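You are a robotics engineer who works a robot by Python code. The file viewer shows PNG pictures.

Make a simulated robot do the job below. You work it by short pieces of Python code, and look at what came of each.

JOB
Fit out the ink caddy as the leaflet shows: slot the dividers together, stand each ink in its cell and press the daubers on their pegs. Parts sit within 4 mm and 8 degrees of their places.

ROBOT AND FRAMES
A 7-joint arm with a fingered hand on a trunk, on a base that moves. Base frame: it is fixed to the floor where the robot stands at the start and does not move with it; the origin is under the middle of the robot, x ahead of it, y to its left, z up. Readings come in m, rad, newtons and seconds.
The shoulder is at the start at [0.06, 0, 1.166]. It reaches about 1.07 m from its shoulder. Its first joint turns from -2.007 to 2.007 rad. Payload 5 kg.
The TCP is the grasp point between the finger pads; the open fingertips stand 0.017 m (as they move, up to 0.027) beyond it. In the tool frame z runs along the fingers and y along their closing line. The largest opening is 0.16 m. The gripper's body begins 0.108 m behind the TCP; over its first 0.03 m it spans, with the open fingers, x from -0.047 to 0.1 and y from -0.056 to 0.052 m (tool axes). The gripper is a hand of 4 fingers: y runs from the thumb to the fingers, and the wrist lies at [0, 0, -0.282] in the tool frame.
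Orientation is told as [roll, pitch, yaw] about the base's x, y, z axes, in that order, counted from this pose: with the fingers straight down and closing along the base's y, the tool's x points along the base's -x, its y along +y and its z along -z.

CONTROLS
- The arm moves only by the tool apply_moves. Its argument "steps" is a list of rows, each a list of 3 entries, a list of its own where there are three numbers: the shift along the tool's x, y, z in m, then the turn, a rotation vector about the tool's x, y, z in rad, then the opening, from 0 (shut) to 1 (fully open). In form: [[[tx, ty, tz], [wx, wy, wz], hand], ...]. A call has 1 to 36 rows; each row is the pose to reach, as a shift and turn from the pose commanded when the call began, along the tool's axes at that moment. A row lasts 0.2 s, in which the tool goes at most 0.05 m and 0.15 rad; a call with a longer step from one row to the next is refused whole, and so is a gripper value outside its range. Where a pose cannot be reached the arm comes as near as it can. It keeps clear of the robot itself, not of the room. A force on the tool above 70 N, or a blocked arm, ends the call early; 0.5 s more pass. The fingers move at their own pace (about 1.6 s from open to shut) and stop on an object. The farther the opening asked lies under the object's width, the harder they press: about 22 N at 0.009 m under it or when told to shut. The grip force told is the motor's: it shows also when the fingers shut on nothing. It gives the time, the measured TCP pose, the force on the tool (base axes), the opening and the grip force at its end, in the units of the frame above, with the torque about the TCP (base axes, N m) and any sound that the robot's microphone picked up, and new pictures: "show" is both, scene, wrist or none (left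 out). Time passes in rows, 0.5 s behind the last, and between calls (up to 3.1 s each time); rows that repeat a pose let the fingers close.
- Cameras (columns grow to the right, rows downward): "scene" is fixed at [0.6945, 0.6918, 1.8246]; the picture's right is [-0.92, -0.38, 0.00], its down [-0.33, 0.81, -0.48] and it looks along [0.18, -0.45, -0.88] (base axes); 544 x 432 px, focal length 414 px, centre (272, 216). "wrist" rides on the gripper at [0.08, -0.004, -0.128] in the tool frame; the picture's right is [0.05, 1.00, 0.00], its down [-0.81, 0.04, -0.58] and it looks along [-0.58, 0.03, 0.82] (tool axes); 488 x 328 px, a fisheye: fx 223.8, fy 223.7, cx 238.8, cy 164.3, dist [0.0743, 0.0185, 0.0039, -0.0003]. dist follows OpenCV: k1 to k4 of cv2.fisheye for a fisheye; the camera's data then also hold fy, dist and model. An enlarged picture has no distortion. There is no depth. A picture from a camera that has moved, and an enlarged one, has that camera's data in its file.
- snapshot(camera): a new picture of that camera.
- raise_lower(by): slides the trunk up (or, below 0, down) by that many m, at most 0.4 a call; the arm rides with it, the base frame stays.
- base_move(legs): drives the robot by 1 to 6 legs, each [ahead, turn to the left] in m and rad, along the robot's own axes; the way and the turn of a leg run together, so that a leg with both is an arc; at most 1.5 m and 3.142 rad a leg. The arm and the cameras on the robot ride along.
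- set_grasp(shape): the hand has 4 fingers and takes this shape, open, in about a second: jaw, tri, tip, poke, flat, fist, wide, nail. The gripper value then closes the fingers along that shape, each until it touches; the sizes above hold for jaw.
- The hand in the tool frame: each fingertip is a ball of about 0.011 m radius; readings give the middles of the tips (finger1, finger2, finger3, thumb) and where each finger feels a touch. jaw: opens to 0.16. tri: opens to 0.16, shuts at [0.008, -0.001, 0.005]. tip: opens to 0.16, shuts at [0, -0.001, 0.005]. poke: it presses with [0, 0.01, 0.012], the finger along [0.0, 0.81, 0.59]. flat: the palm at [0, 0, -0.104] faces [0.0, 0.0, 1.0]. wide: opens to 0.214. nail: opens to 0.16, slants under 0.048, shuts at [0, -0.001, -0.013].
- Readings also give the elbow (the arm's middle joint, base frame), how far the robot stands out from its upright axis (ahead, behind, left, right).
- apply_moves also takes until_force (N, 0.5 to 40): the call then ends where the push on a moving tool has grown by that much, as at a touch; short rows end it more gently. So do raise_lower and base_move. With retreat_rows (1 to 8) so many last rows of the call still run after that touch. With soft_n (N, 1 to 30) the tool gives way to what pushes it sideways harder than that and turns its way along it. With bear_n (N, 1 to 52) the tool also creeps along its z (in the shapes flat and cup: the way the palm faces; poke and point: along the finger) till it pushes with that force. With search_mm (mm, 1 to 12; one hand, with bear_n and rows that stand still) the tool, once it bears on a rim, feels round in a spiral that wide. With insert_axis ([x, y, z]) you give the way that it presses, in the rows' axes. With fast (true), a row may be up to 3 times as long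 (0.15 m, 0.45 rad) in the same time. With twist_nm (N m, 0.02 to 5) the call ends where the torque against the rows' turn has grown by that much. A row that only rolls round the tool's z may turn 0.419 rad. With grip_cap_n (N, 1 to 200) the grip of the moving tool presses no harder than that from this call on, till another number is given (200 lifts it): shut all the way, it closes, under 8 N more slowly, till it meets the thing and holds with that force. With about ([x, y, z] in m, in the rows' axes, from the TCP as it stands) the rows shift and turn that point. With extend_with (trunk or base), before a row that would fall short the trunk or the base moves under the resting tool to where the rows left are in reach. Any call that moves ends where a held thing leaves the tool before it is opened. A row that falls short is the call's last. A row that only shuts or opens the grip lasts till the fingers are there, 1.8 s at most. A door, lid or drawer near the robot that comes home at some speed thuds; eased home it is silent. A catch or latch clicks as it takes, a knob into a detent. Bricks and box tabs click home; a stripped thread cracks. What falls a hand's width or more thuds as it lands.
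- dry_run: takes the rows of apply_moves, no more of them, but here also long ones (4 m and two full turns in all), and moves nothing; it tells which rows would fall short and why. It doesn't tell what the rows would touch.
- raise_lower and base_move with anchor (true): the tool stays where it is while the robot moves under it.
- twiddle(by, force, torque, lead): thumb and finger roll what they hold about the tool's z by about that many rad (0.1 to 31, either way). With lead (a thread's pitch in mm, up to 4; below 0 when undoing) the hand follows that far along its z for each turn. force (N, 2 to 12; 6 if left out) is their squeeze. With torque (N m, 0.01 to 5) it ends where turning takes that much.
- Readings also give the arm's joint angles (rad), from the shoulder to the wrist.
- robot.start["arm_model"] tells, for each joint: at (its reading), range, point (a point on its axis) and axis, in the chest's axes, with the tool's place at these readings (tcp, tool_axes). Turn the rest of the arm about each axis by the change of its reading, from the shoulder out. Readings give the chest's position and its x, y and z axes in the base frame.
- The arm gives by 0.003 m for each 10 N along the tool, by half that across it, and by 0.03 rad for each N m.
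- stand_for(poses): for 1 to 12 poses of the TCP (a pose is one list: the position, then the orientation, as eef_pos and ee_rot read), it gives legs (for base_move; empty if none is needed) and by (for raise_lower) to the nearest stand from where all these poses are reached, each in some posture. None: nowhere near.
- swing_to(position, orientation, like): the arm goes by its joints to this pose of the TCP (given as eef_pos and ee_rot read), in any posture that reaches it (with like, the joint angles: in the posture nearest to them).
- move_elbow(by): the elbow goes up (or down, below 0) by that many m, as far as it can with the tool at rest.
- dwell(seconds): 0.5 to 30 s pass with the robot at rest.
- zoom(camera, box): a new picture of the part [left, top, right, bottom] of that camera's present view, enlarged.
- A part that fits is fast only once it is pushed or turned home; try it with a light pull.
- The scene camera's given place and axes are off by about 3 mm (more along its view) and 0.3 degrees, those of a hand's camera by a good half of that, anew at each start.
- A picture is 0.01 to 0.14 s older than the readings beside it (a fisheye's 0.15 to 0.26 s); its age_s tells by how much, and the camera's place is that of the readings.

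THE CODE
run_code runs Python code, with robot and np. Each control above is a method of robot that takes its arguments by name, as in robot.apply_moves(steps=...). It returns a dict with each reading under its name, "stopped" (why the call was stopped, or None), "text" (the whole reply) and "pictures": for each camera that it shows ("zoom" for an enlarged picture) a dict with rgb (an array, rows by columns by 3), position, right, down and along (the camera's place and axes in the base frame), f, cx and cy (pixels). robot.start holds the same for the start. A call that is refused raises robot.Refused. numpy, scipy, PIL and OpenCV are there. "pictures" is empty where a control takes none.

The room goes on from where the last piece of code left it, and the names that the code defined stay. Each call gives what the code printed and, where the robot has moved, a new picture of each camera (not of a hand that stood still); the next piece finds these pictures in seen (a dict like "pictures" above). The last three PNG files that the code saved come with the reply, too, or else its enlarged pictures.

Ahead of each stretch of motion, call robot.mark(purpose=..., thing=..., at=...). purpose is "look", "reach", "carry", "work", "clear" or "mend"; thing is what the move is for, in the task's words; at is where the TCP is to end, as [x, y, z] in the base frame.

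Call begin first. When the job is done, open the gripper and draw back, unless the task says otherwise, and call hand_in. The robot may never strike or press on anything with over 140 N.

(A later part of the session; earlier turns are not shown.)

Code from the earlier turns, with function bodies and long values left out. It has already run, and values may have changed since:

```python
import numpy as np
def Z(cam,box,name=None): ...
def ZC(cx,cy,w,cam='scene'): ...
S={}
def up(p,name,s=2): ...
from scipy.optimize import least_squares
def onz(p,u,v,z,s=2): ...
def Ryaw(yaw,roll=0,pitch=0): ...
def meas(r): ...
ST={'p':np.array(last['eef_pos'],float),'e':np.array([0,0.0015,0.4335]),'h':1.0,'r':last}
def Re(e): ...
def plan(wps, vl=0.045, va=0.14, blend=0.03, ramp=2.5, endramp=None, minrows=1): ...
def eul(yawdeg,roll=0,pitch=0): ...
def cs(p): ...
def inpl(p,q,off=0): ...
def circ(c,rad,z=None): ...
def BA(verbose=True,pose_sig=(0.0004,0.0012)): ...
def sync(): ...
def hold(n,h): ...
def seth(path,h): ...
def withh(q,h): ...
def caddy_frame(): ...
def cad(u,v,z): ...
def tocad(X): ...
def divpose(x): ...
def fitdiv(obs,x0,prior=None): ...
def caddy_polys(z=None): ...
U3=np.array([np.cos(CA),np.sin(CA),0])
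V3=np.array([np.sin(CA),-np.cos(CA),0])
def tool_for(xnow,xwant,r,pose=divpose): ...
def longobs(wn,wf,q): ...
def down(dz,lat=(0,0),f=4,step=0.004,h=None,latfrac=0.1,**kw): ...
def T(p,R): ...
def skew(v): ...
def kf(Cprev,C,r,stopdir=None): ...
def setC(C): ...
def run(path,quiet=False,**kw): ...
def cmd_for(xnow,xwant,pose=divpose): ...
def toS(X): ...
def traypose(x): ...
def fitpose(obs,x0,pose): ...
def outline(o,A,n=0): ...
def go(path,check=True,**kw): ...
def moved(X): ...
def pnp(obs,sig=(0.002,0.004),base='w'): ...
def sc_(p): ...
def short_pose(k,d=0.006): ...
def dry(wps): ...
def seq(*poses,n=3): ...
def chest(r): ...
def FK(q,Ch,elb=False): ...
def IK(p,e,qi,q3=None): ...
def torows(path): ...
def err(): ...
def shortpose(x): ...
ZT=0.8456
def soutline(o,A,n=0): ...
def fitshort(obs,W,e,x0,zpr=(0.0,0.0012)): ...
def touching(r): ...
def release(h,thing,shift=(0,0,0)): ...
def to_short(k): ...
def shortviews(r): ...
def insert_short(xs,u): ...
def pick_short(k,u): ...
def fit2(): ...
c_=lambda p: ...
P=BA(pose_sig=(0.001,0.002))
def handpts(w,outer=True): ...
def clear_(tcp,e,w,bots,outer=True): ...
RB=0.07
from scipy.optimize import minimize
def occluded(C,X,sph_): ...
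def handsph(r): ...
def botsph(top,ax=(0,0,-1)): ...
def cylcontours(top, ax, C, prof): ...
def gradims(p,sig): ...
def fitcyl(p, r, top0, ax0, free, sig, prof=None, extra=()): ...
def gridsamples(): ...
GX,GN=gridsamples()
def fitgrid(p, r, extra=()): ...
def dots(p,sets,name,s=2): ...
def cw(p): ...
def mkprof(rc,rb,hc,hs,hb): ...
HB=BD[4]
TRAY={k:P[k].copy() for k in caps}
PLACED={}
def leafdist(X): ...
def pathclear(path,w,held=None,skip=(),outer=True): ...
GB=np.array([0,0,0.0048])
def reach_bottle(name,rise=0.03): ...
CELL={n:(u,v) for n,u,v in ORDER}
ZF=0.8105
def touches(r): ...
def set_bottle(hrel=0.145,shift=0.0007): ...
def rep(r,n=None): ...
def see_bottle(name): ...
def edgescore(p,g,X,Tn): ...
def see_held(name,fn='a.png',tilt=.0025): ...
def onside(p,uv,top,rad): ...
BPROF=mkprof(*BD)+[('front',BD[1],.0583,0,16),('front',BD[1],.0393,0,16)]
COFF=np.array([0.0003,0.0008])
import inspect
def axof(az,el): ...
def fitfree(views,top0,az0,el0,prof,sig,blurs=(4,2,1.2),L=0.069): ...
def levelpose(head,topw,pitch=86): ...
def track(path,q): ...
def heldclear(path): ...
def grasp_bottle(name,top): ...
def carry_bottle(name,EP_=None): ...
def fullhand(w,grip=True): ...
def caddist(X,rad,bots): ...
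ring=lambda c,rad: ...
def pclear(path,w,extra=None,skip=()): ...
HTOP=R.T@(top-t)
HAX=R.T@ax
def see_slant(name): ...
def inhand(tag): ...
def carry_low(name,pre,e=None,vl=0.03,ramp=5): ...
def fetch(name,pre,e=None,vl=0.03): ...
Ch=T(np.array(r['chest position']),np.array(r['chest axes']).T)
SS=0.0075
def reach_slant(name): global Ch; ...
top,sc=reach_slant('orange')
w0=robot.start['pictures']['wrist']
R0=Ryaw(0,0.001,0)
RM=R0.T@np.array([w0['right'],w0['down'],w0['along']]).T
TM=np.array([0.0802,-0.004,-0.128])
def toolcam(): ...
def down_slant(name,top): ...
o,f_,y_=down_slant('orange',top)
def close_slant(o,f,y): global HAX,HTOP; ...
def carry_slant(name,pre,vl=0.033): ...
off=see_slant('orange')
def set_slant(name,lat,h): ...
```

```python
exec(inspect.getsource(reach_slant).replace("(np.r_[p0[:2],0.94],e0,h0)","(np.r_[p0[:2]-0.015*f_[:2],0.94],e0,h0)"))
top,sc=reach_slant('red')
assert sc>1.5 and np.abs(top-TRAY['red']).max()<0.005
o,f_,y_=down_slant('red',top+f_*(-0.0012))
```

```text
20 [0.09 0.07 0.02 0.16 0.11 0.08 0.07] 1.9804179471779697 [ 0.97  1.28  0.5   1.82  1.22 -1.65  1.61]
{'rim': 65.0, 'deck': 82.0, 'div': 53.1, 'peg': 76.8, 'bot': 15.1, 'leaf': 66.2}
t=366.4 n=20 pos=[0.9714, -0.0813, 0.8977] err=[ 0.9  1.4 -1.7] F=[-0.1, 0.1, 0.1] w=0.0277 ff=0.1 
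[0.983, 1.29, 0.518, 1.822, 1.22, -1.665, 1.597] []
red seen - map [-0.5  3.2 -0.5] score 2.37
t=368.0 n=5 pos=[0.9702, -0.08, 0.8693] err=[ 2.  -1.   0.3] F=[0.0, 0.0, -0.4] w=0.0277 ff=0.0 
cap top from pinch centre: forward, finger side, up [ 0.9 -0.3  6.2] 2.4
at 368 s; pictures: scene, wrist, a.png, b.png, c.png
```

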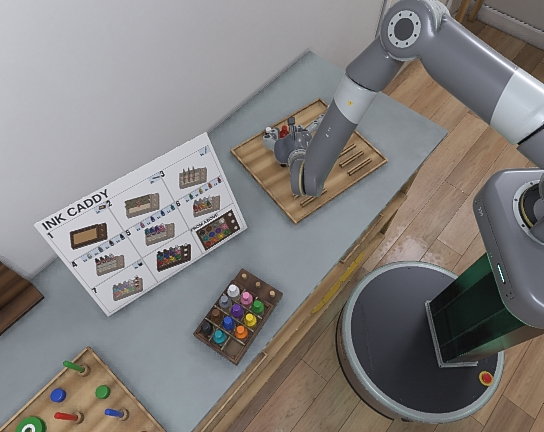

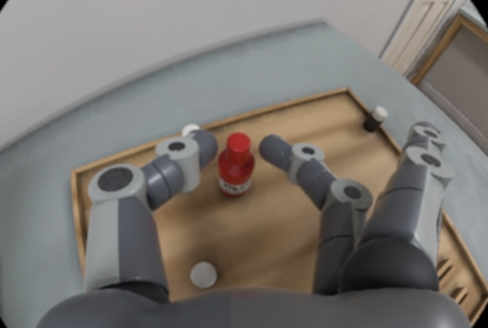

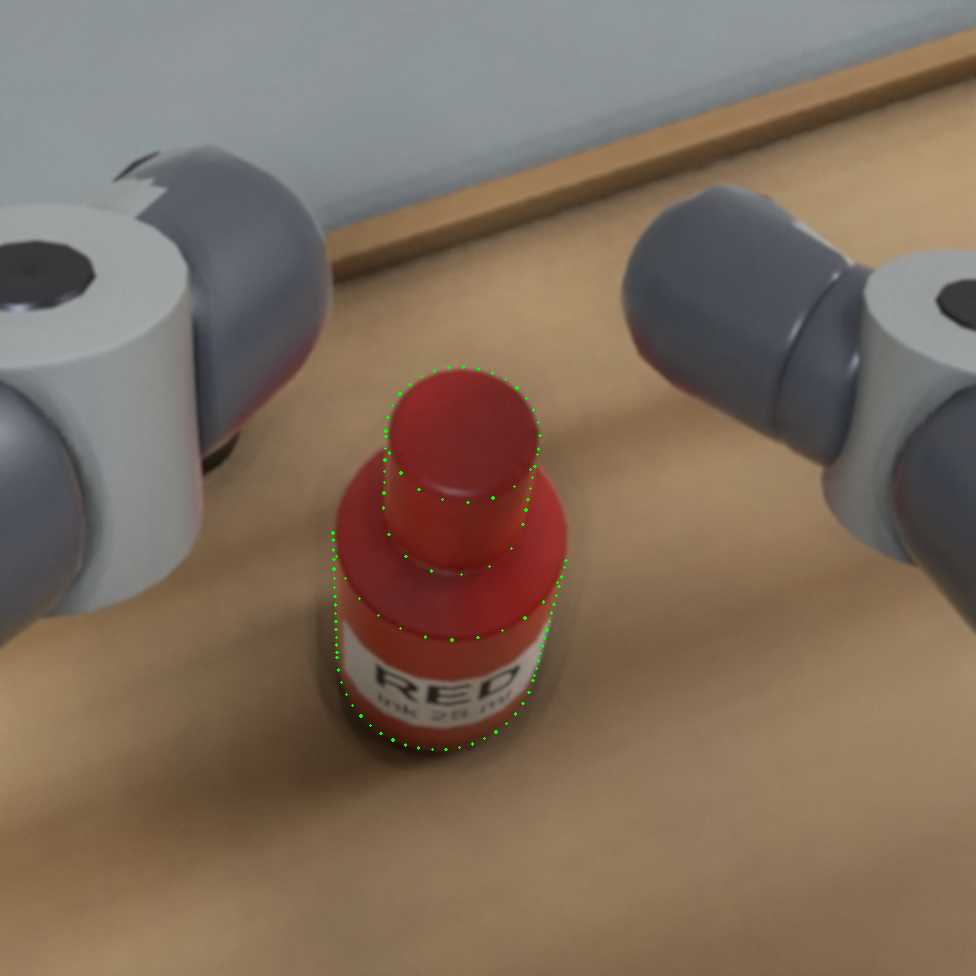

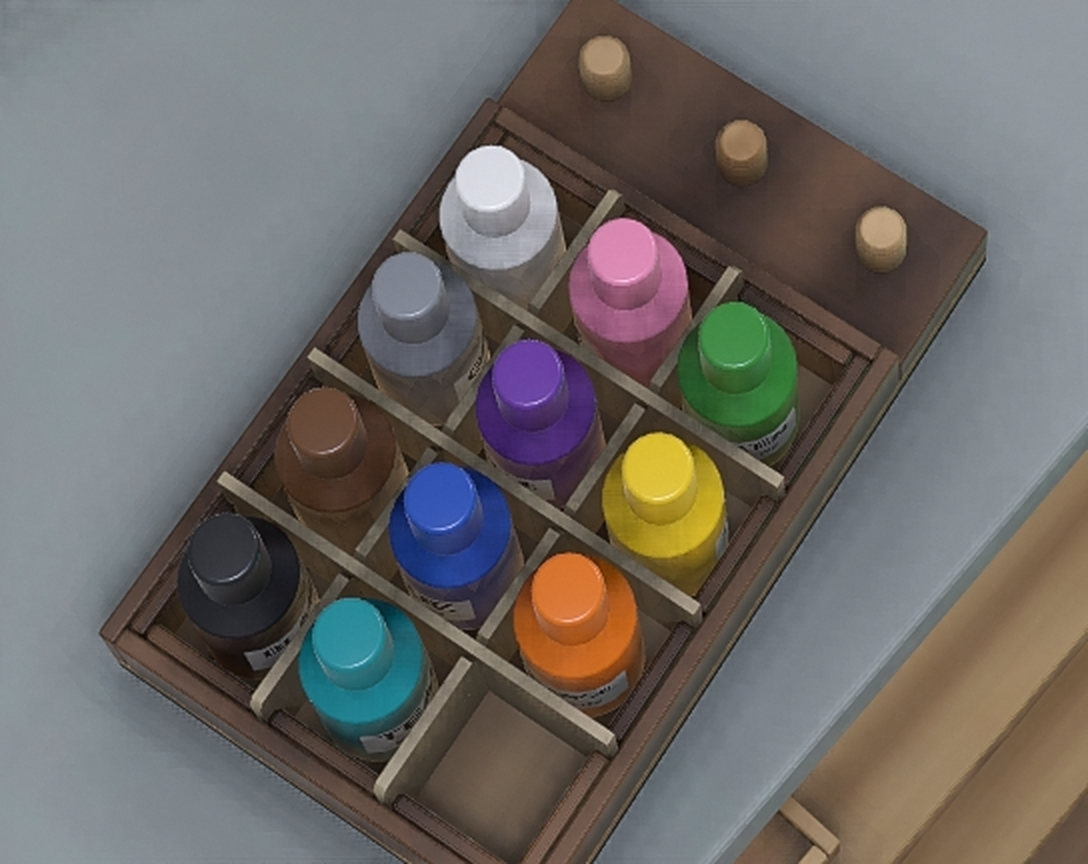

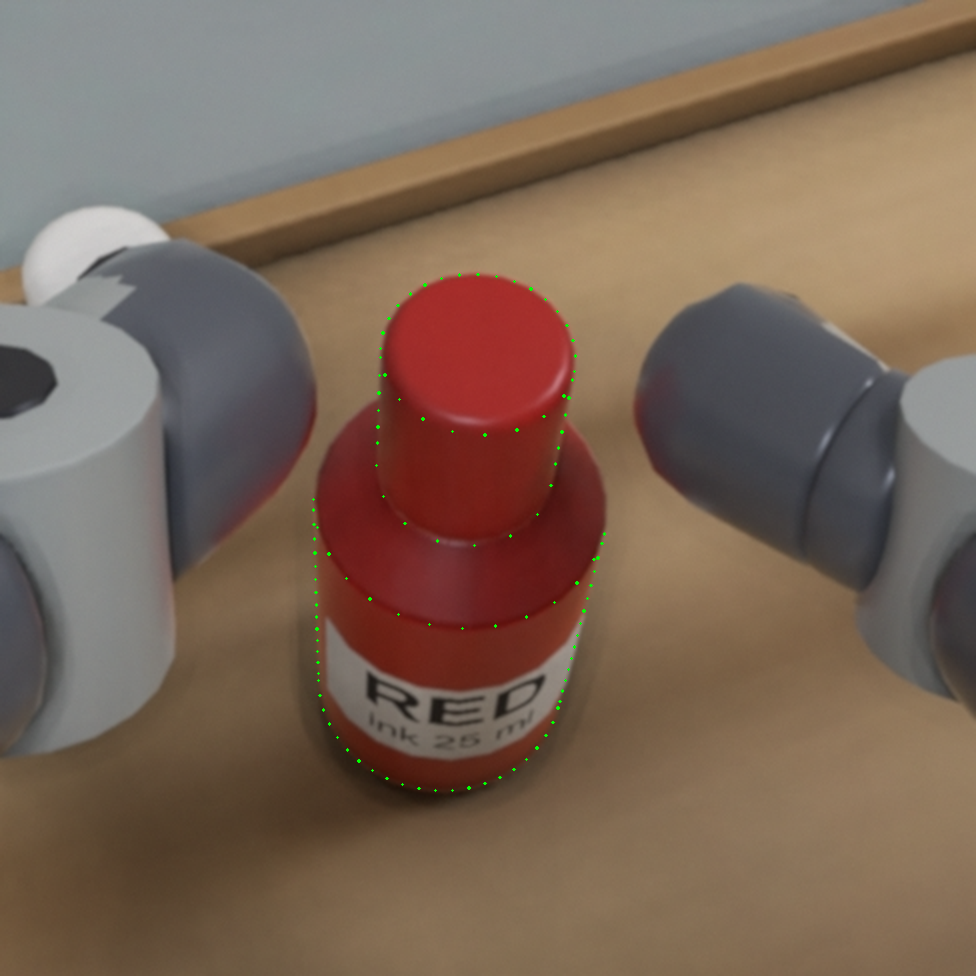

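```python
close_slant(o,f_,y_)
carry_slant('red',[(0.969,-0.083,0.84),(0.895,-0.01,0.848),(0.868,0.2,0.851)])
exec(inspect.getsource(see_slant).replace("ZC(238,308,60)","ZC(232,334,60)") if False else "")
off=see_slant('red')
r=ST['r'];t,R=toolcam();ps=sc_(ZC(232,334,60));X2,_=cylcontours(t+R@HTOP,R@HAX,ps['position'],BPROF[:7])
tps,axs,scs,Xs=fitcyl(ps,r,t+R@HTOP,R@HAX,[0,1],[.003,.003,.001,1,1],prof=BPROF[:7]);print('scene foot',np.round((tocad(tps+axs*HB)-[.054,-.036,ZT])*1e3,1),scs)
dots(ps,[(Xs,(0,255,0)),(GX,(255,0,0))],'c.png')
```

```text
t=369.9 n=3 pos=[0.9694, -0.0804, 0.8689] err=[-0.  -0.4  1.1] F=[0.3, -0.4, -0.3] w=0.0134 ff=7.6 
   | touch: [-, [-0.0001, 0.0077, 0.0049], -, [0.0008, -0.0096, 0.0042]]
[[0.0296, 0.1075, -0.0011], [0.0001, 0.0158, 0.0062], [-0.0304, 0.1065, -0.0017], [0.0005, -0.0191, 0.0039]]
in hand [ 6.9 -0.2  1.4] [-0.883 -0.005  0.469] 2.44
rows 32 {'rim': 16.4, 'deck': 29.8, 'div': 10.2, 'peg': 24.0, 'bot': 8.2, 'leaf': 98.9} 2.0587914989948235
t=376.7 n=32 pos=[0.8495, 0.5507, 0.9185] err=[-0.3 -0.1  0.7] F=[0.0, 0.6, 0.3] w=0.0118 ff=3.7 
   | touch: [-, [-0.0013, 0.0086, 0.0044], -, [-0.0028, -0.0076, 0.0011]]
[[0.0294, 0.1047, -0.0005], [0.0001, 0.0158, 0.0062], [-0.0299, 0.1053, -0.0011], [0.0002, -0.0187, 0.0034]] [-0.286, 1.567, 0.724, 0.937, 2.409, -2.395, 1.883]
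in hand [ 2.7  1.5 -2. ] [-0.879 -0.052  0.474] 2.4156314860855614 tilt [ 1.4 -4.5 68.8] grid [0.6 0.9 0.7] 0.39559169112247566 off [ 3.7 -2.4  6.8]
scene foot [ 3.9 -5.   9.6] 2.2425142904862523
at 377 s; pictures: scene, wrist, a.png, b.png, c.png
```

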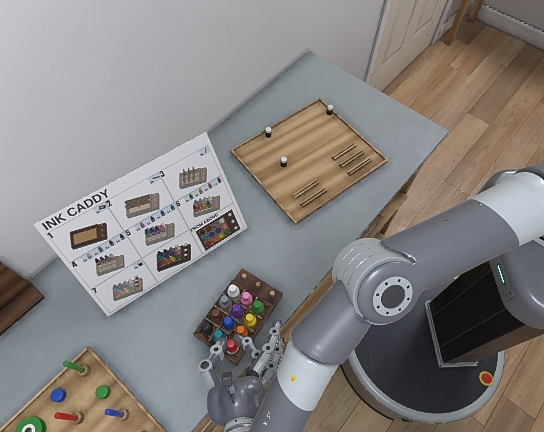

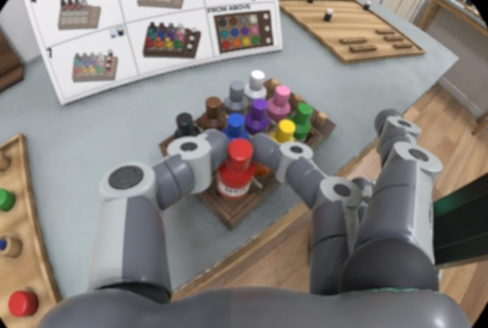

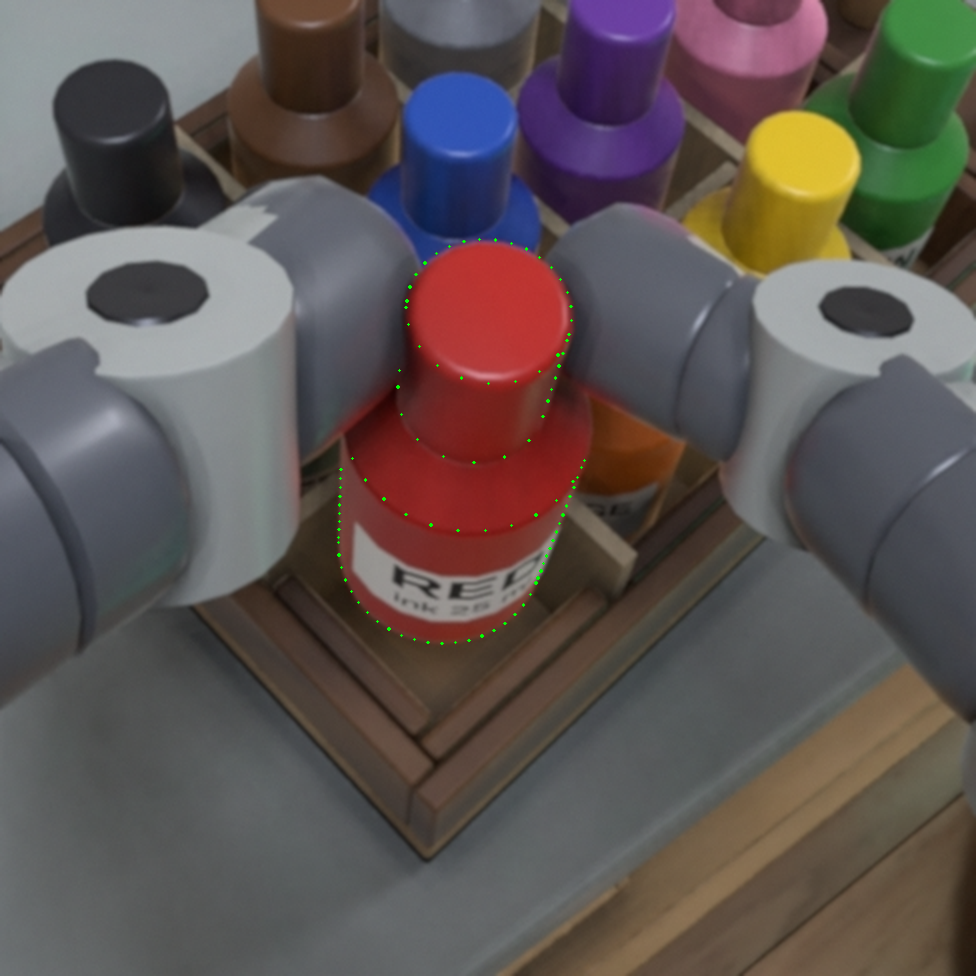

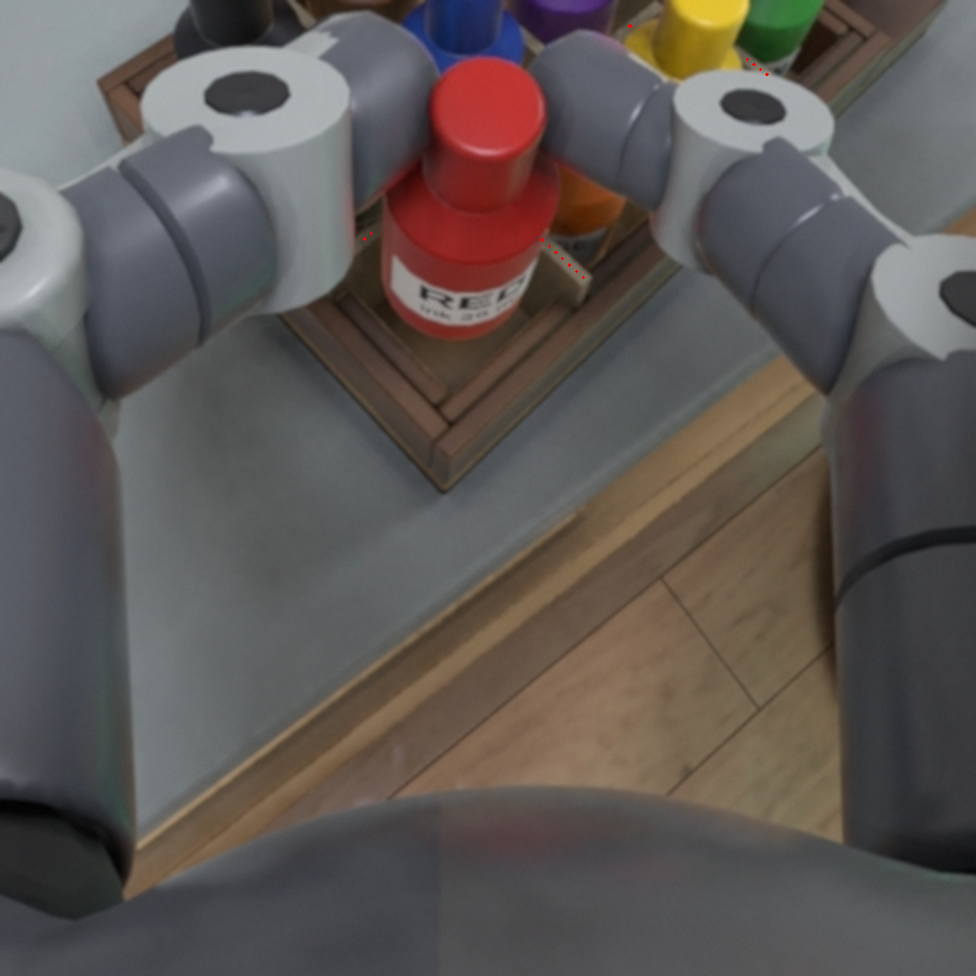

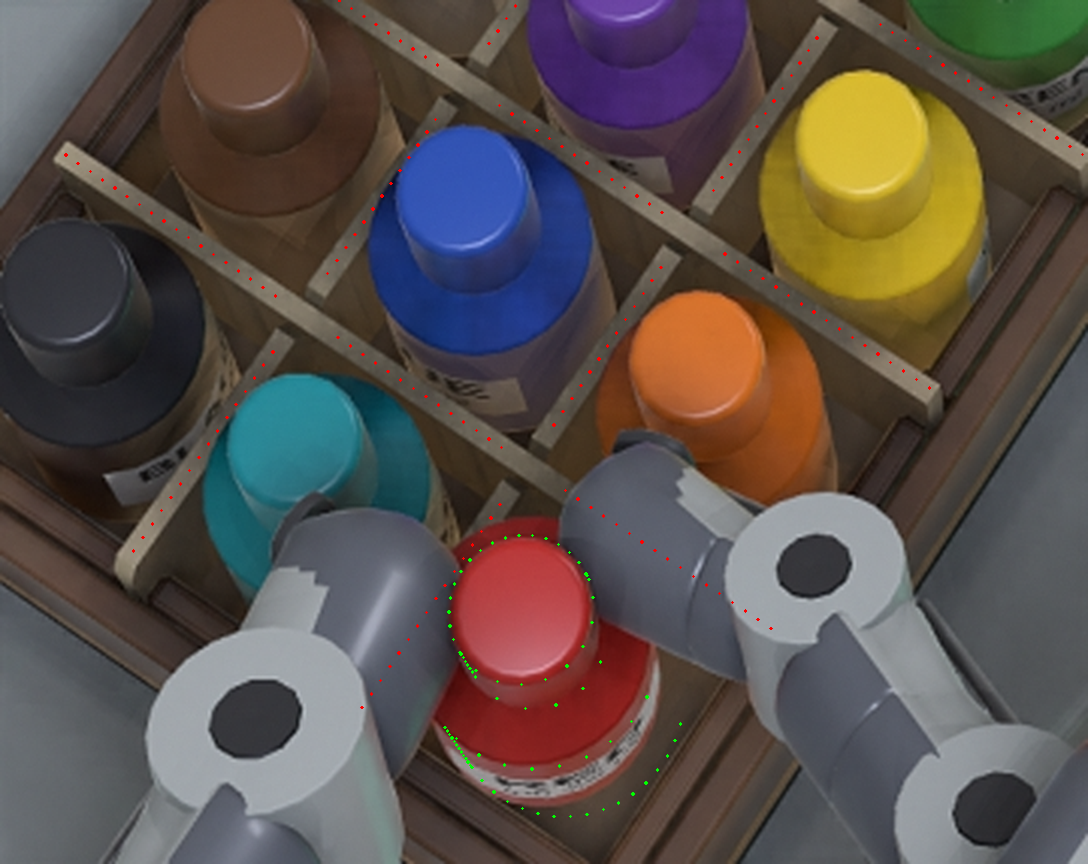

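```python
r=ST['r'];pw=cw(Z('wrist',[170,105,310,245]));others=[botsph(v) for v in PLACED.values()];sp=np.vstack([handsph(r)]+others)
def fit2(views,top0,foot0,prof):
    x=np.zeros(5)
    def mk(x): 
        a=foot0+np.r_[x[3:5]*1e-3,0]-(top0+x[:3]*1e-3*[1,1,0]);return top0+x[:3]*1e-3,a/np.linalg.norm(a)
    for blur in(4,2,1.2):
        gs=[gradims(p,blur) for p,_ in views];vis=[~occluded(p['position'],cylcontours(*mk(x),p['position'],prof)[0],s_) for p,s_ in views]
        def f(x): return -sum(edgescore(p,g,*[a[v] for a in cylcontours(*mk(x),p['position'],prof)]).mean() for (p,_),g,v in zip(views,gs,vis))*blur**.5+0.002*(x**2).sum()
        m=minimize(f,x,method='Nelder-Mead',options=dict(initial_simplex=np.vstack([x,x+np.eye(5)]),xatol=.03,fatol=1e-3,maxfev=1500));x=m.x
    return *mk(x),-m.fun
c0=np.array([.054,-.036,ZT]);foot0=cad(.054+.0040,-.036-.0018,ZT+.0075);top0=cad(.054+.0055,-.036-.006,ZT+.0075+.0688)
tp,axs,scs=fit2([(ps,sp)],top0,foot0,BPROF[:7]);print('scene: foot',np.round((tocad(tp+axs*HB)-c0)*1e3,1),'top',np.round((tocad(tp)-c0)*1e3,1),scs)
X2,_=cylcontours(tp,axs,ps['position'],BPROF[:7]);dots(ps,[(X2,(0,255,0))],'c.png')
tw,axw,scw=fit2([(pw,sp)],top0,foot0,BPROF[:7]);print('wrist: foot',np.round((tocad(tw+axw*HB)-c0)*1e3,1),'top',np.round((tocad(tw)-c0)*1e3,1),scw)
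X2,_=cylcontours(tw,axw,pw['position'],BPROF[:7]);dots(pw,[(X2,(0,255,0))],'a.png')
```

```text
scene: foot [ 3.6 -0.5  7.5] top [ 7.1 -6.7 76. ] 2.7009097220241864
wrist: foot [ 4.4 -1.4  7.6] top [ 5.9 -6.2 76.4] 2.6187572055388433
at 377 s; pictures: c.png, a.png
```

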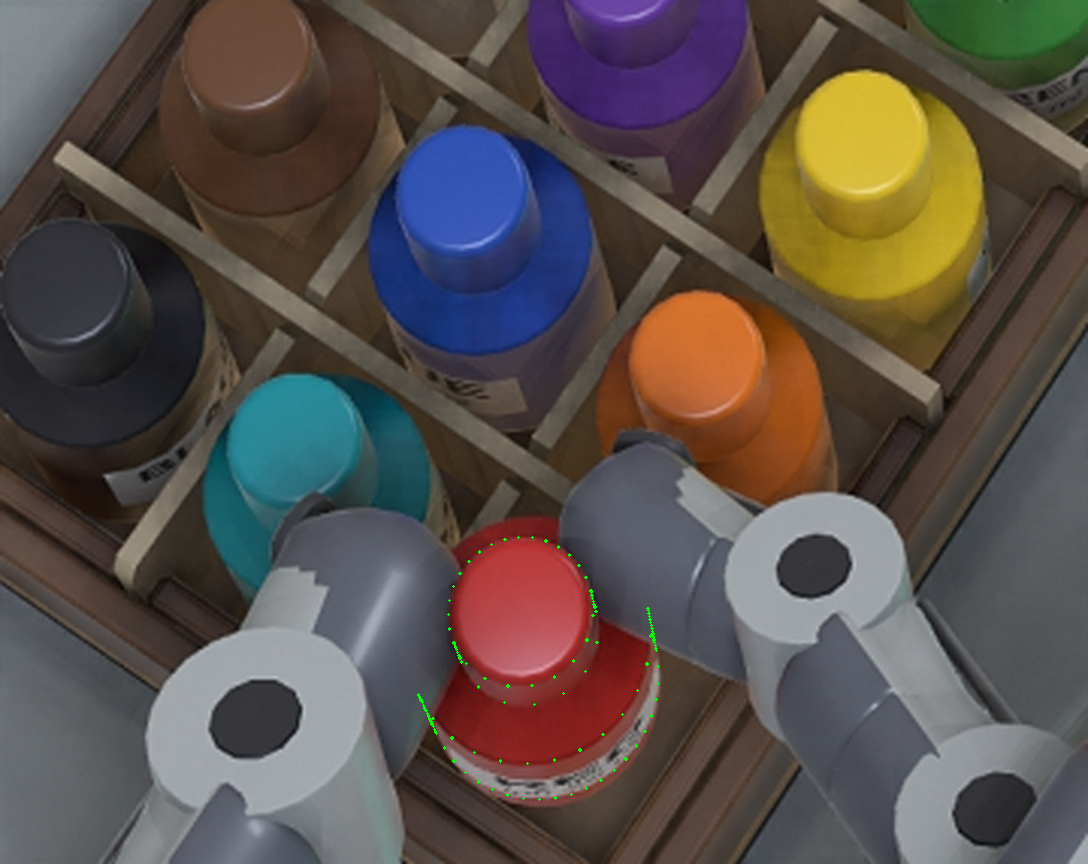

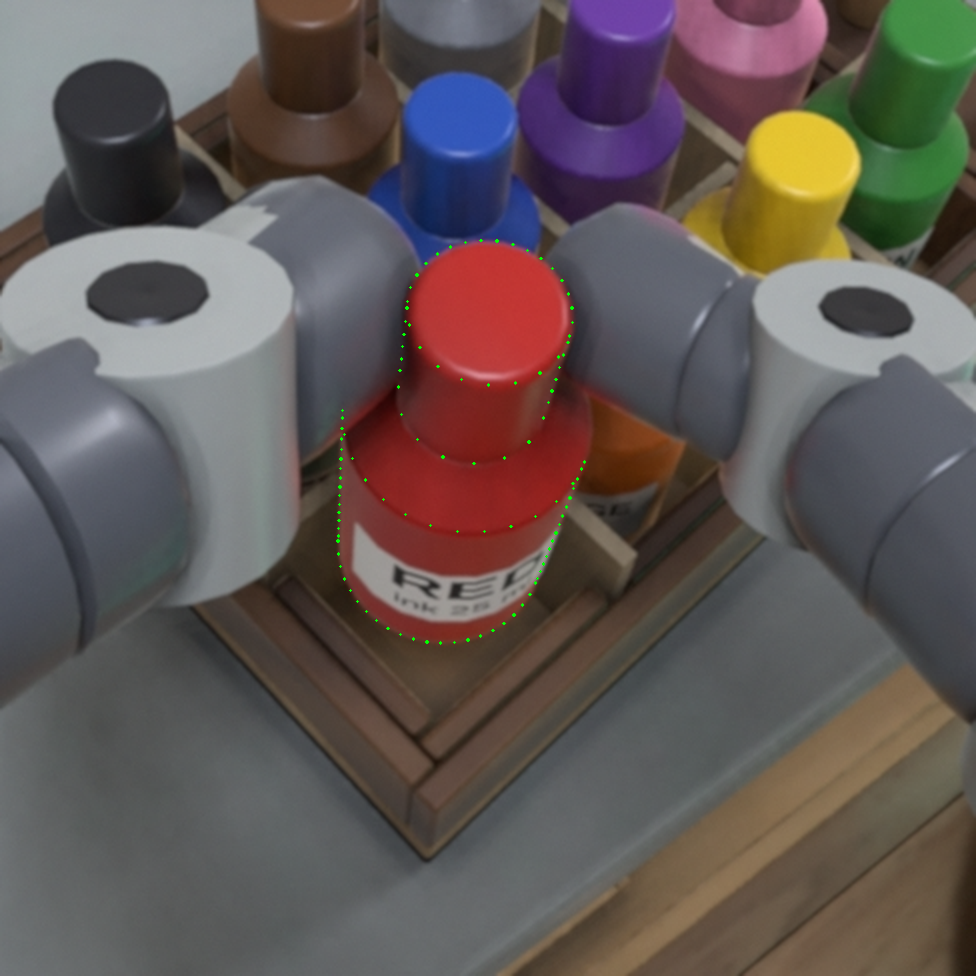

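```python
try: set_slant('red',(-.0036,.0014),0.0072)
finally: zw=Z('wrist',[170,105,310,245]);up(zw,'a.png');zs=ZC(232,334,60);up(zs,'c.png')
```

```text
t=379.4 n=10 pos=[0.8516, 0.547, 0.8726] err=[1.1 0.  0. ] F=[1.2, 0.3, 0.8] w=0.0113 ff=4.2 STOP stopped in row 10: the force on the tool
   | touch: [-, [-0.0009, 0.0075, 0.0021], -, [-0.0008, -0.0082, 0.002]]
went 0.04589999999999994 of 0.042300000000000004 [array([-0.0009,  0.0075,  0.0021]), array([-0.0008, -0.0082,  0.002 ])]
t=381.1 n=3 pos=[0.8516, 0.547, 0.8728] err=[0.9 0.  0.2] F=[-0.6, 1.0, 0.2] w=0.0228 ff=0.0 
[[0.0298, 0.1231, -0.0145], [-0.0001, 0.0219, 0.0078], [-0.0302, 0.122, -0.0121], [0.0001, -0.0238, 0.0047]] []
at 381 s; pictures: scene, wrist, a.png, c.png
```

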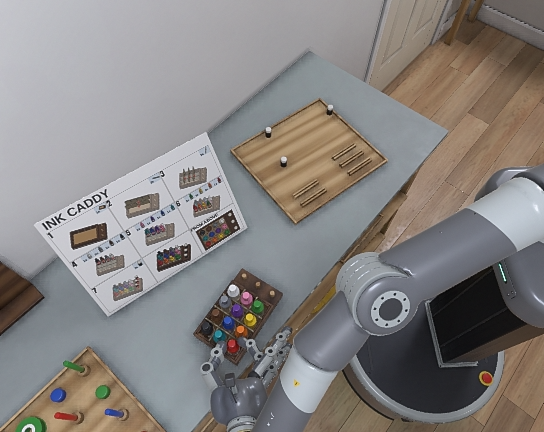

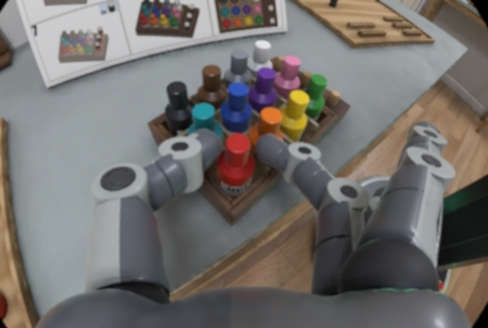

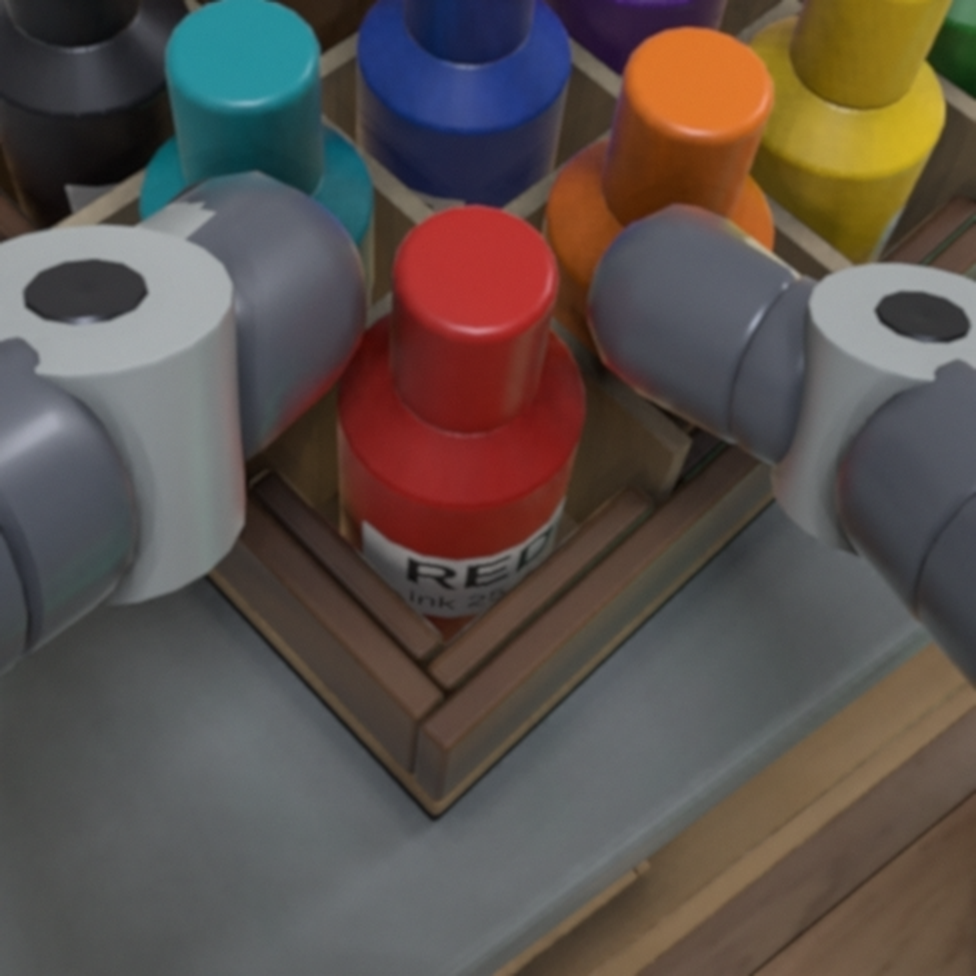

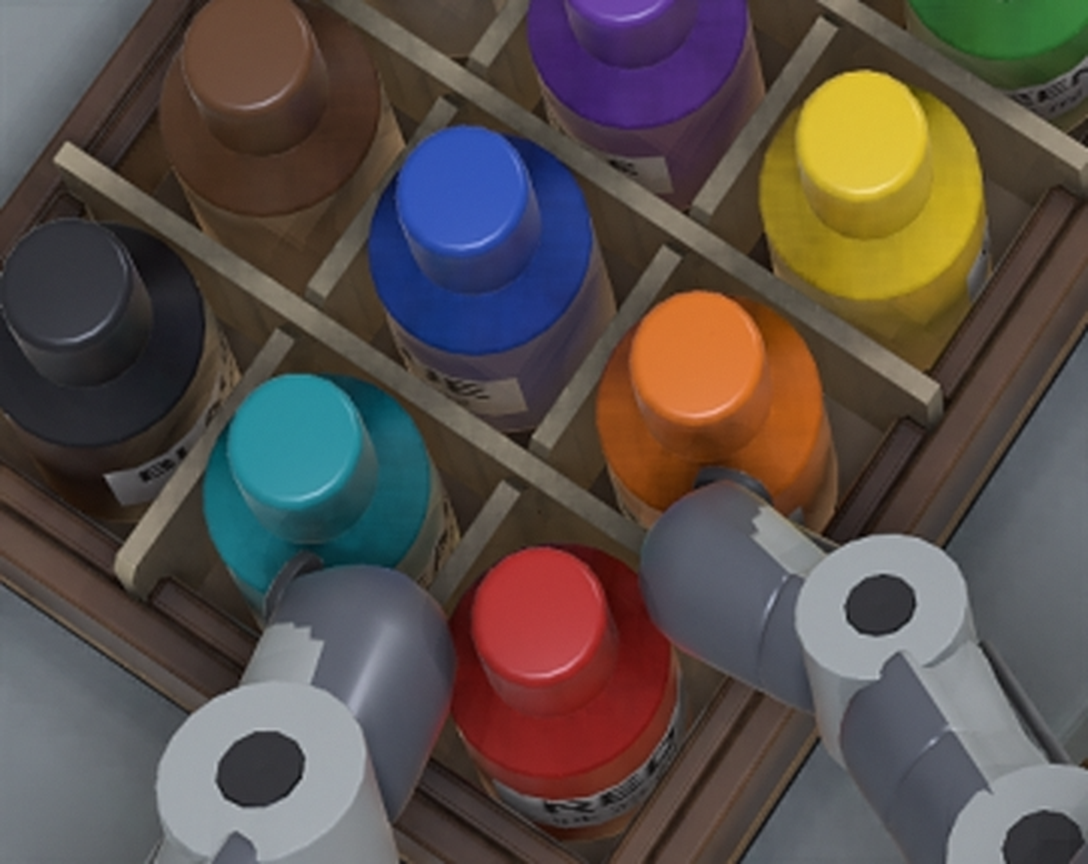

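```python
ED=eul(-245.4,RB);HD=0.0205;ZTF=0.806
def reach_dauber(k,e,back=None):
    r=ST['r'];global Ch
    Ch=T(np.array(r['chest position']),np.array(r['chest axes']).T);qn=np.array(r['joint angles'])
    tgt=np.r_[P[k][:2],ZTF+HD]-Re(e)@GB;hov=tgt+[0,0,0.036];p0,e0,h0=ST['p'].copy(),ST['e'].copy(),ST['h']
    b=np.zeros(2) if back is None else back
    zc=0.94 if back is not None else 0.905
    wps=[(np.r_[p0[:2]+b,zc],e0,h0),(np.r_[0.885,0.2,zc+.005],e0+(e-e0)*[.6,.75,.5],h0),(np.r_[tgt[:2],0.895],e,h0),(hov,e,h0)]
    path=plan(wps,vl=0.045,va=0.14,blend=[0.025,0.15,0.025],ramp=4,endramp=5)
    for q in path: q[6]=h0 if (q[2]<p0[2]+.04 and np.linalg.norm(q[:2]-p0[:2])<.05) else 0.18
    Q=track(path,qn);print(len(path),np.round(np.abs(np.diff(Q,axis=0)).max(0),2),Q[:,3].max(),np.round(Q[-1],2))
    ST['p']=path[1][:3].copy()
    try: cl=pclear(path[2:],.0125)
    finally: ST['p']=p0
    print(cl);assert cl['leaf']>15 and cl['bot']>3 and Q[:,3].max()<2.53
    robot.mark(purpose='reach',thing='dauber',at=tgt.tolist())
    r=go(path);print(r['joint angles'],touches(r))
reach_dauber('d3',ED,-0.015*f_[:2])
zw=Z('wrist',[200,85,280,165]);up(zw,'a.png')
S['last']=ZC(238,316,120);up(S['last'],'b.png')
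zs=ZC(300,125,80);up(zs,'c.png')
```

```text
19 [0.18 0.1  0.07 0.25 0.08 0.1  0.15] 1.904566259358209 [ 1.45  1.7   1.38  1.46  1.99 -1.73  0.57]
{'rim': 66.0, 'deck': 89.3, 'div': 54.2, 'peg': 80.9, 'bot': 24.8, 'leaf': 60.9}
t=385.3 n=19 pos=[0.9424, -0.007, 0.8705] err=[ 0.4 -1.2  3.2] F=[0.7, 0.7, 0.2] w=0.028 ff=0.0 
[1.443, 1.648, 1.358, 1.468, 2.039, -1.707, 0.56] []
at 385 s; pictures: scene, wrist, a.png, b.png, c.png
```

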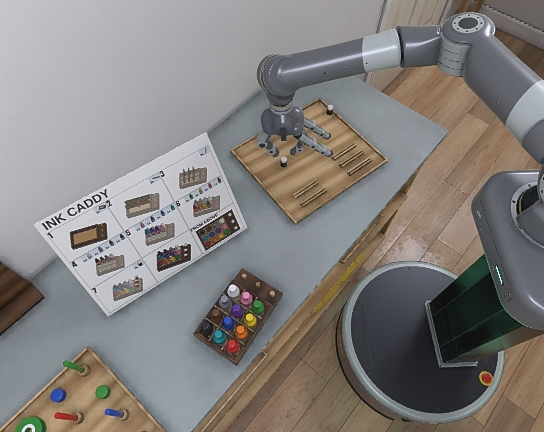

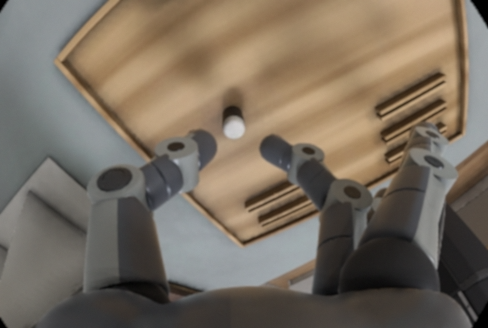

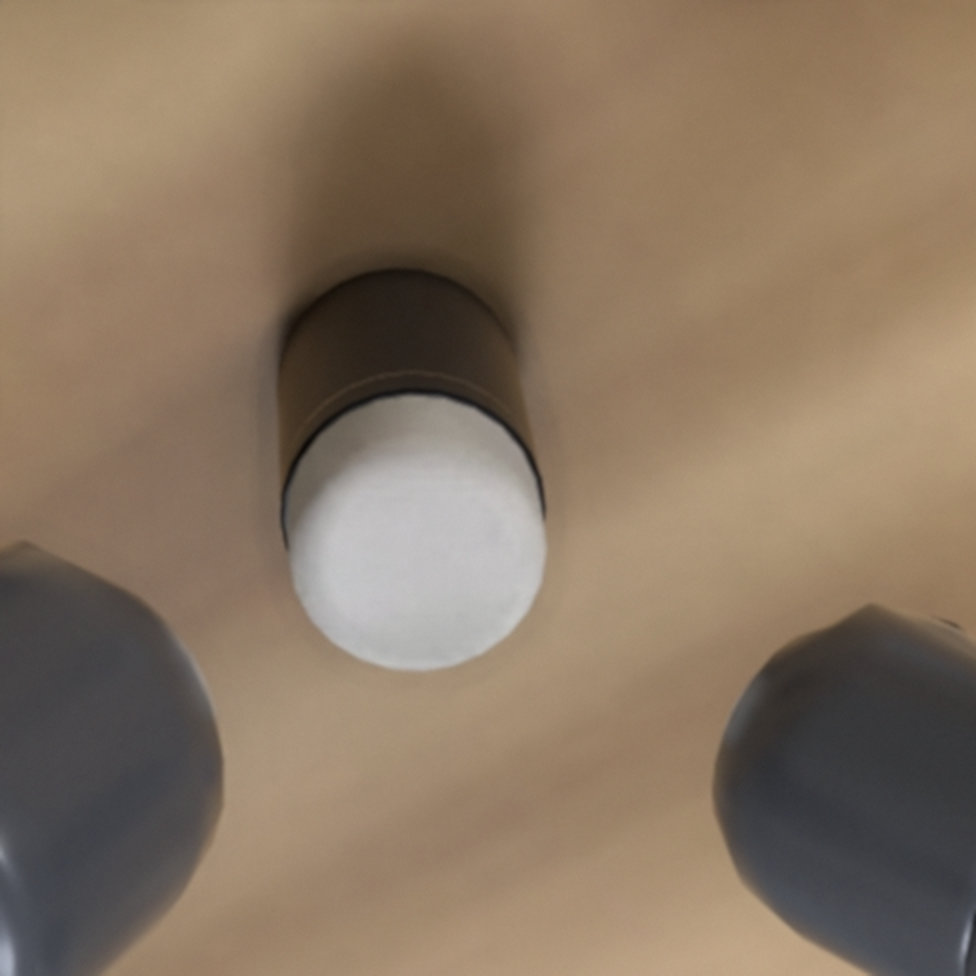

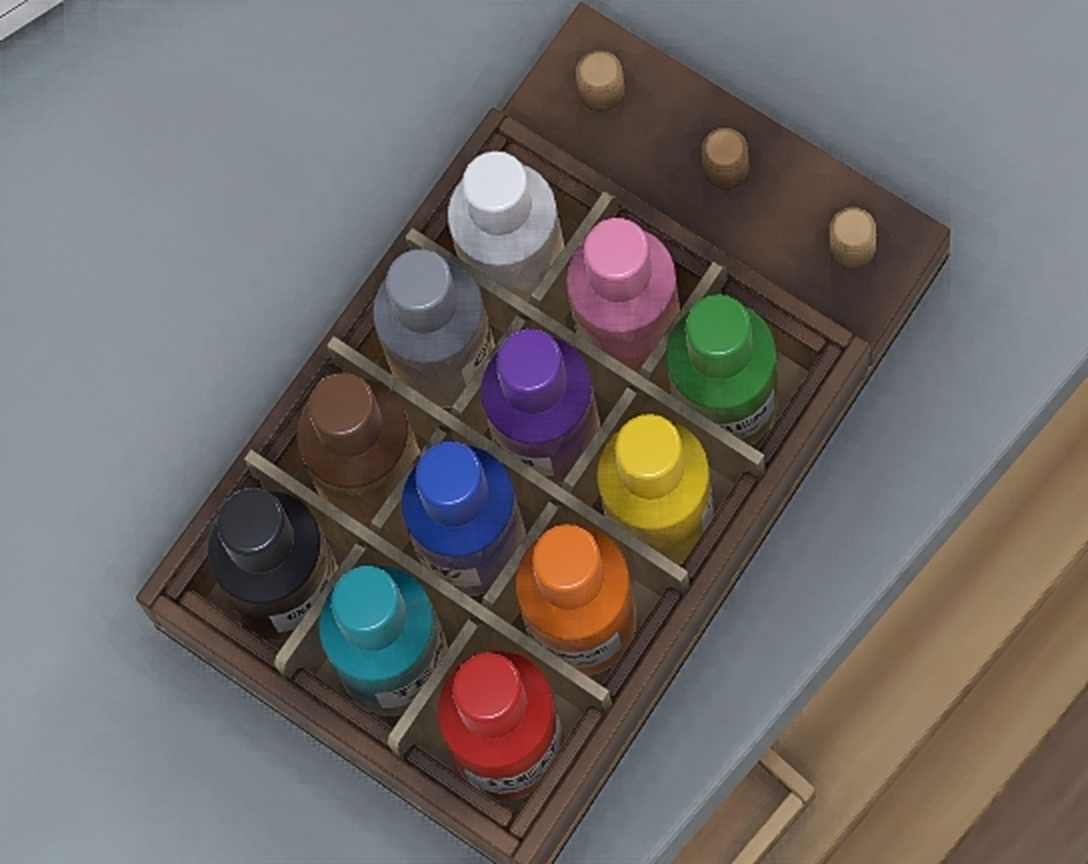

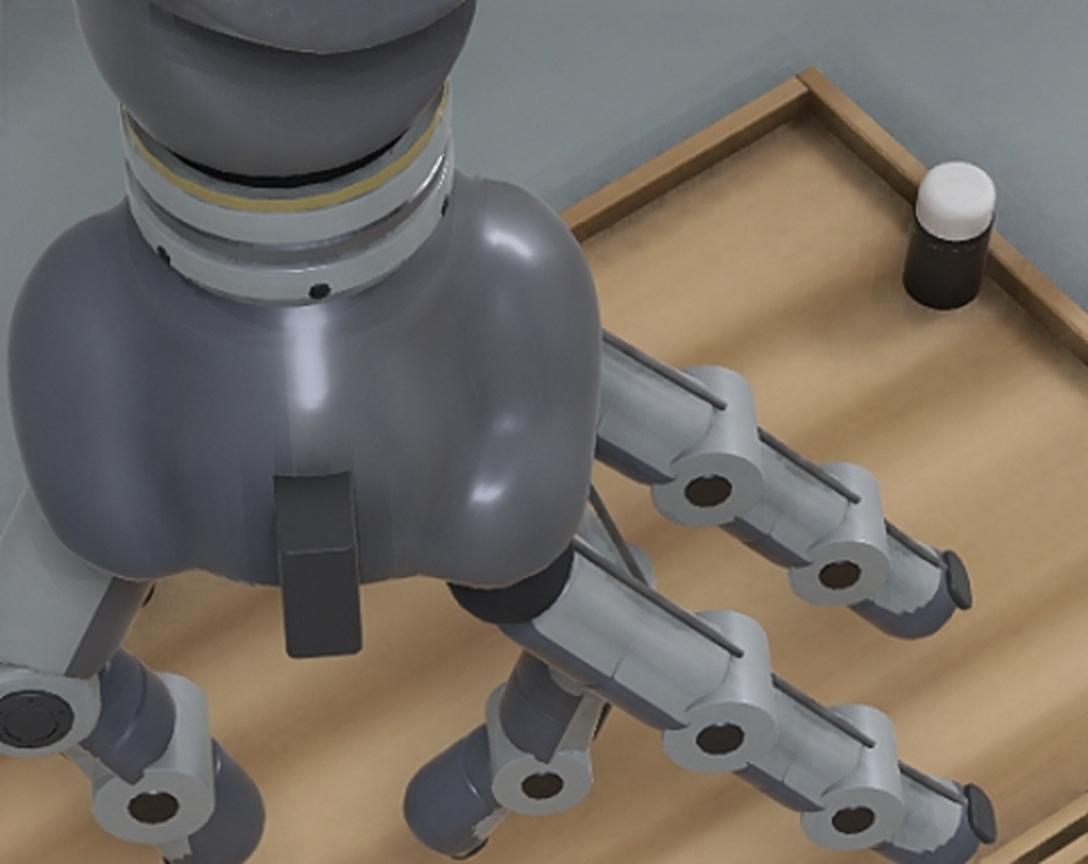

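```python
pw=cw(zw);r=ST['r']
zd=ZC(284,161,24);ps=cs(zd);up(zd,'b.png')
# base ring from the wrist picture
pts=[(403,268),(350,279),(300,318),(460,284),(505,325)]
def ringfit(p,pts,z,rad=None):
    X=np.array([onz(p,u,v,z)[:2] for u,v in pts]);f=lambda x:np.hypot(*(X-x[:2]).T)-(x[2] if rad is None else rad)
    m=least_squares(f,np.r_[P['d3'][:2],.009]);return m.x,np.abs(m.fun).max()
print('base',ringfit(pw,pts,ZTF))
for z in (0.024,0.022,0.020,0.018): print(z,ringfit(pw,[(412,388),(350,403),(300,452),(281,515),(480,405),(525,450),(544,505)],ZTF+z))
```

```text
base (array([ 0.9437, -0.0043,  0.0096]), np.float64(5.2614836306039484e-05))
0.024 (array([ 0.9441, -0.0048,  0.0094]), np.float64(0.00014106582700820075))
0.022 (array([ 0.9436, -0.004 ,  0.0095]), np.float64(0.00014271336744340647))
0.02 (array([ 0.9431, -0.0032,  0.0096]), np.float64(0.0001443619101521975))
0.018 (array([ 0.9425, -0.0024,  0.0097]), np.float64(0.00014600837593130474))
at 385 s; pictures: b.png
```

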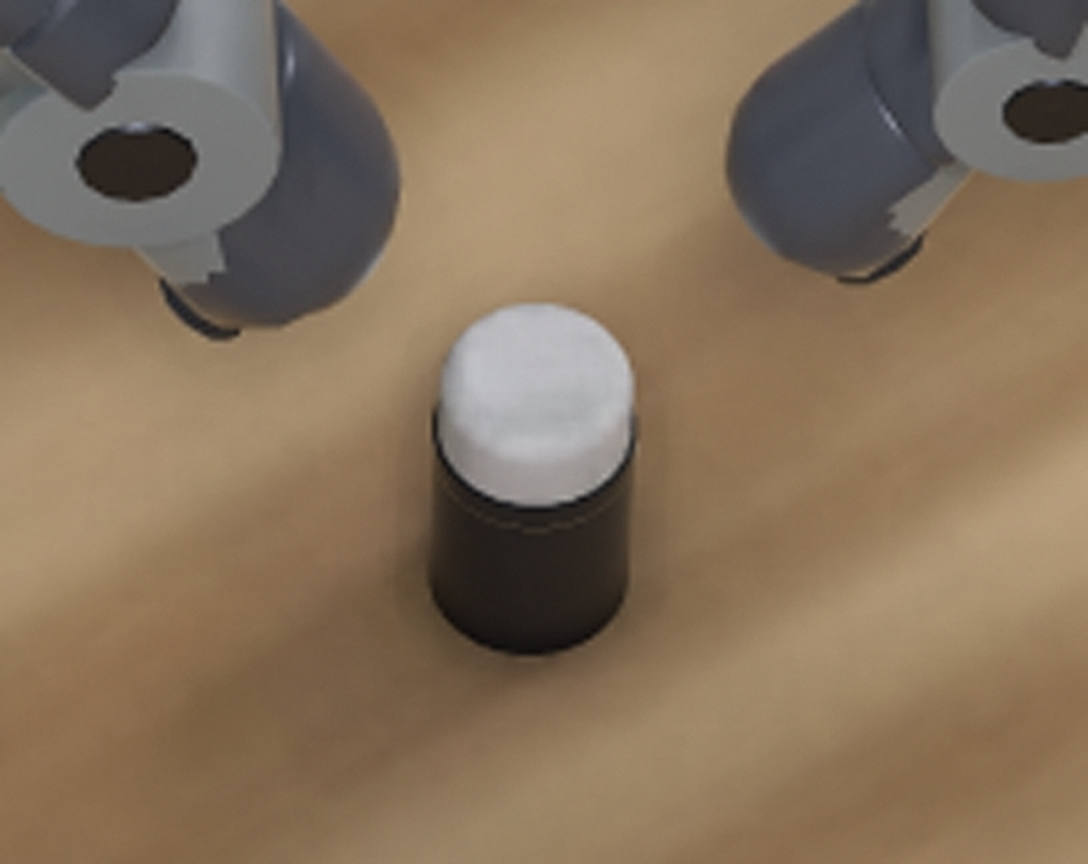

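```python
RD=0.0095;HDT=0.033;HD=0.0188
# profile from the top of the foam downward
DPROF=[('front',RD,HDT,0,22),('side',RD,HDT-.021,HDT-.002,8),('front',0.0092,HDT-.0226,0,18),('back',0.0082,0.0016,0,14)]
def see_dauber(top0,free=(0,1,2),sig=(.004,.004,.0007,1,1),box=(198,88,282,172),fn='a.png',ax0=(0,0,-1)):
    r=ST['r'];p=cw(Z('wrist',list(box)))
    top,ax,sc,X=fitcyl(p,r,top0,ax0,list(free),list(sig),prof=DPROF);dots(p,[(X,(0,255,0))],fn);return top,ax,sc
def down_dauber(k):
    top,ax,sc=see_dauber(np.r_[P[k][:2],ZTF+HDT]);print('seen - map',np.round((top-np.r_[P[k][:2],ZTF+HDT])*1e3,1),round(sc,2));assert sc>1.3
    t,R=toolcam();d=top-[0,0,HDT-HD]-(t+R@GB);d[2]=0.4*d[2]+0.6*(ZTF+HD-(ST['p']+err()*.4+Re(ST['e'])@GB)[2])
    r=go(seth(plan([(ST['p']+d,ST['e'],.18)],vl=0.008,ramp=1),.18),until_force=3)
    t,R=toolcam();top,ax,sc=see_dauber(top,sig=(.003,.003,.0012,1,1),fn='c.png')
    o=top-[0,0,HDT]-(t+R@GB);x,y=R[:,0]*[1,1,0],R[:,1]*[1,1,0]
    print('foot from pinch centre x,y,z',np.round([o@x*1e3,o@y*1e3,o[2]*1e3],1),round(sc,2),touches(r));return o
P['d3'][:2]=[0.9430,-0.005]
o=down_dauber('d3')
```

```text
seen - map [0.8 0.6 0.4] 2.58
t=387.4 n=6 pos=[0.9436, -0.0046, 0.8278] err=[ 0.8 -0.8  0.4] F=[-0.4, 0.6, -0.8] w=0.028 ff=0.1 
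foot from pinch centre x,y,z [ -0.    0.3 -18.5] 2.48 []
at 387 s; pictures: scene, wrist, a.png, c.png
```

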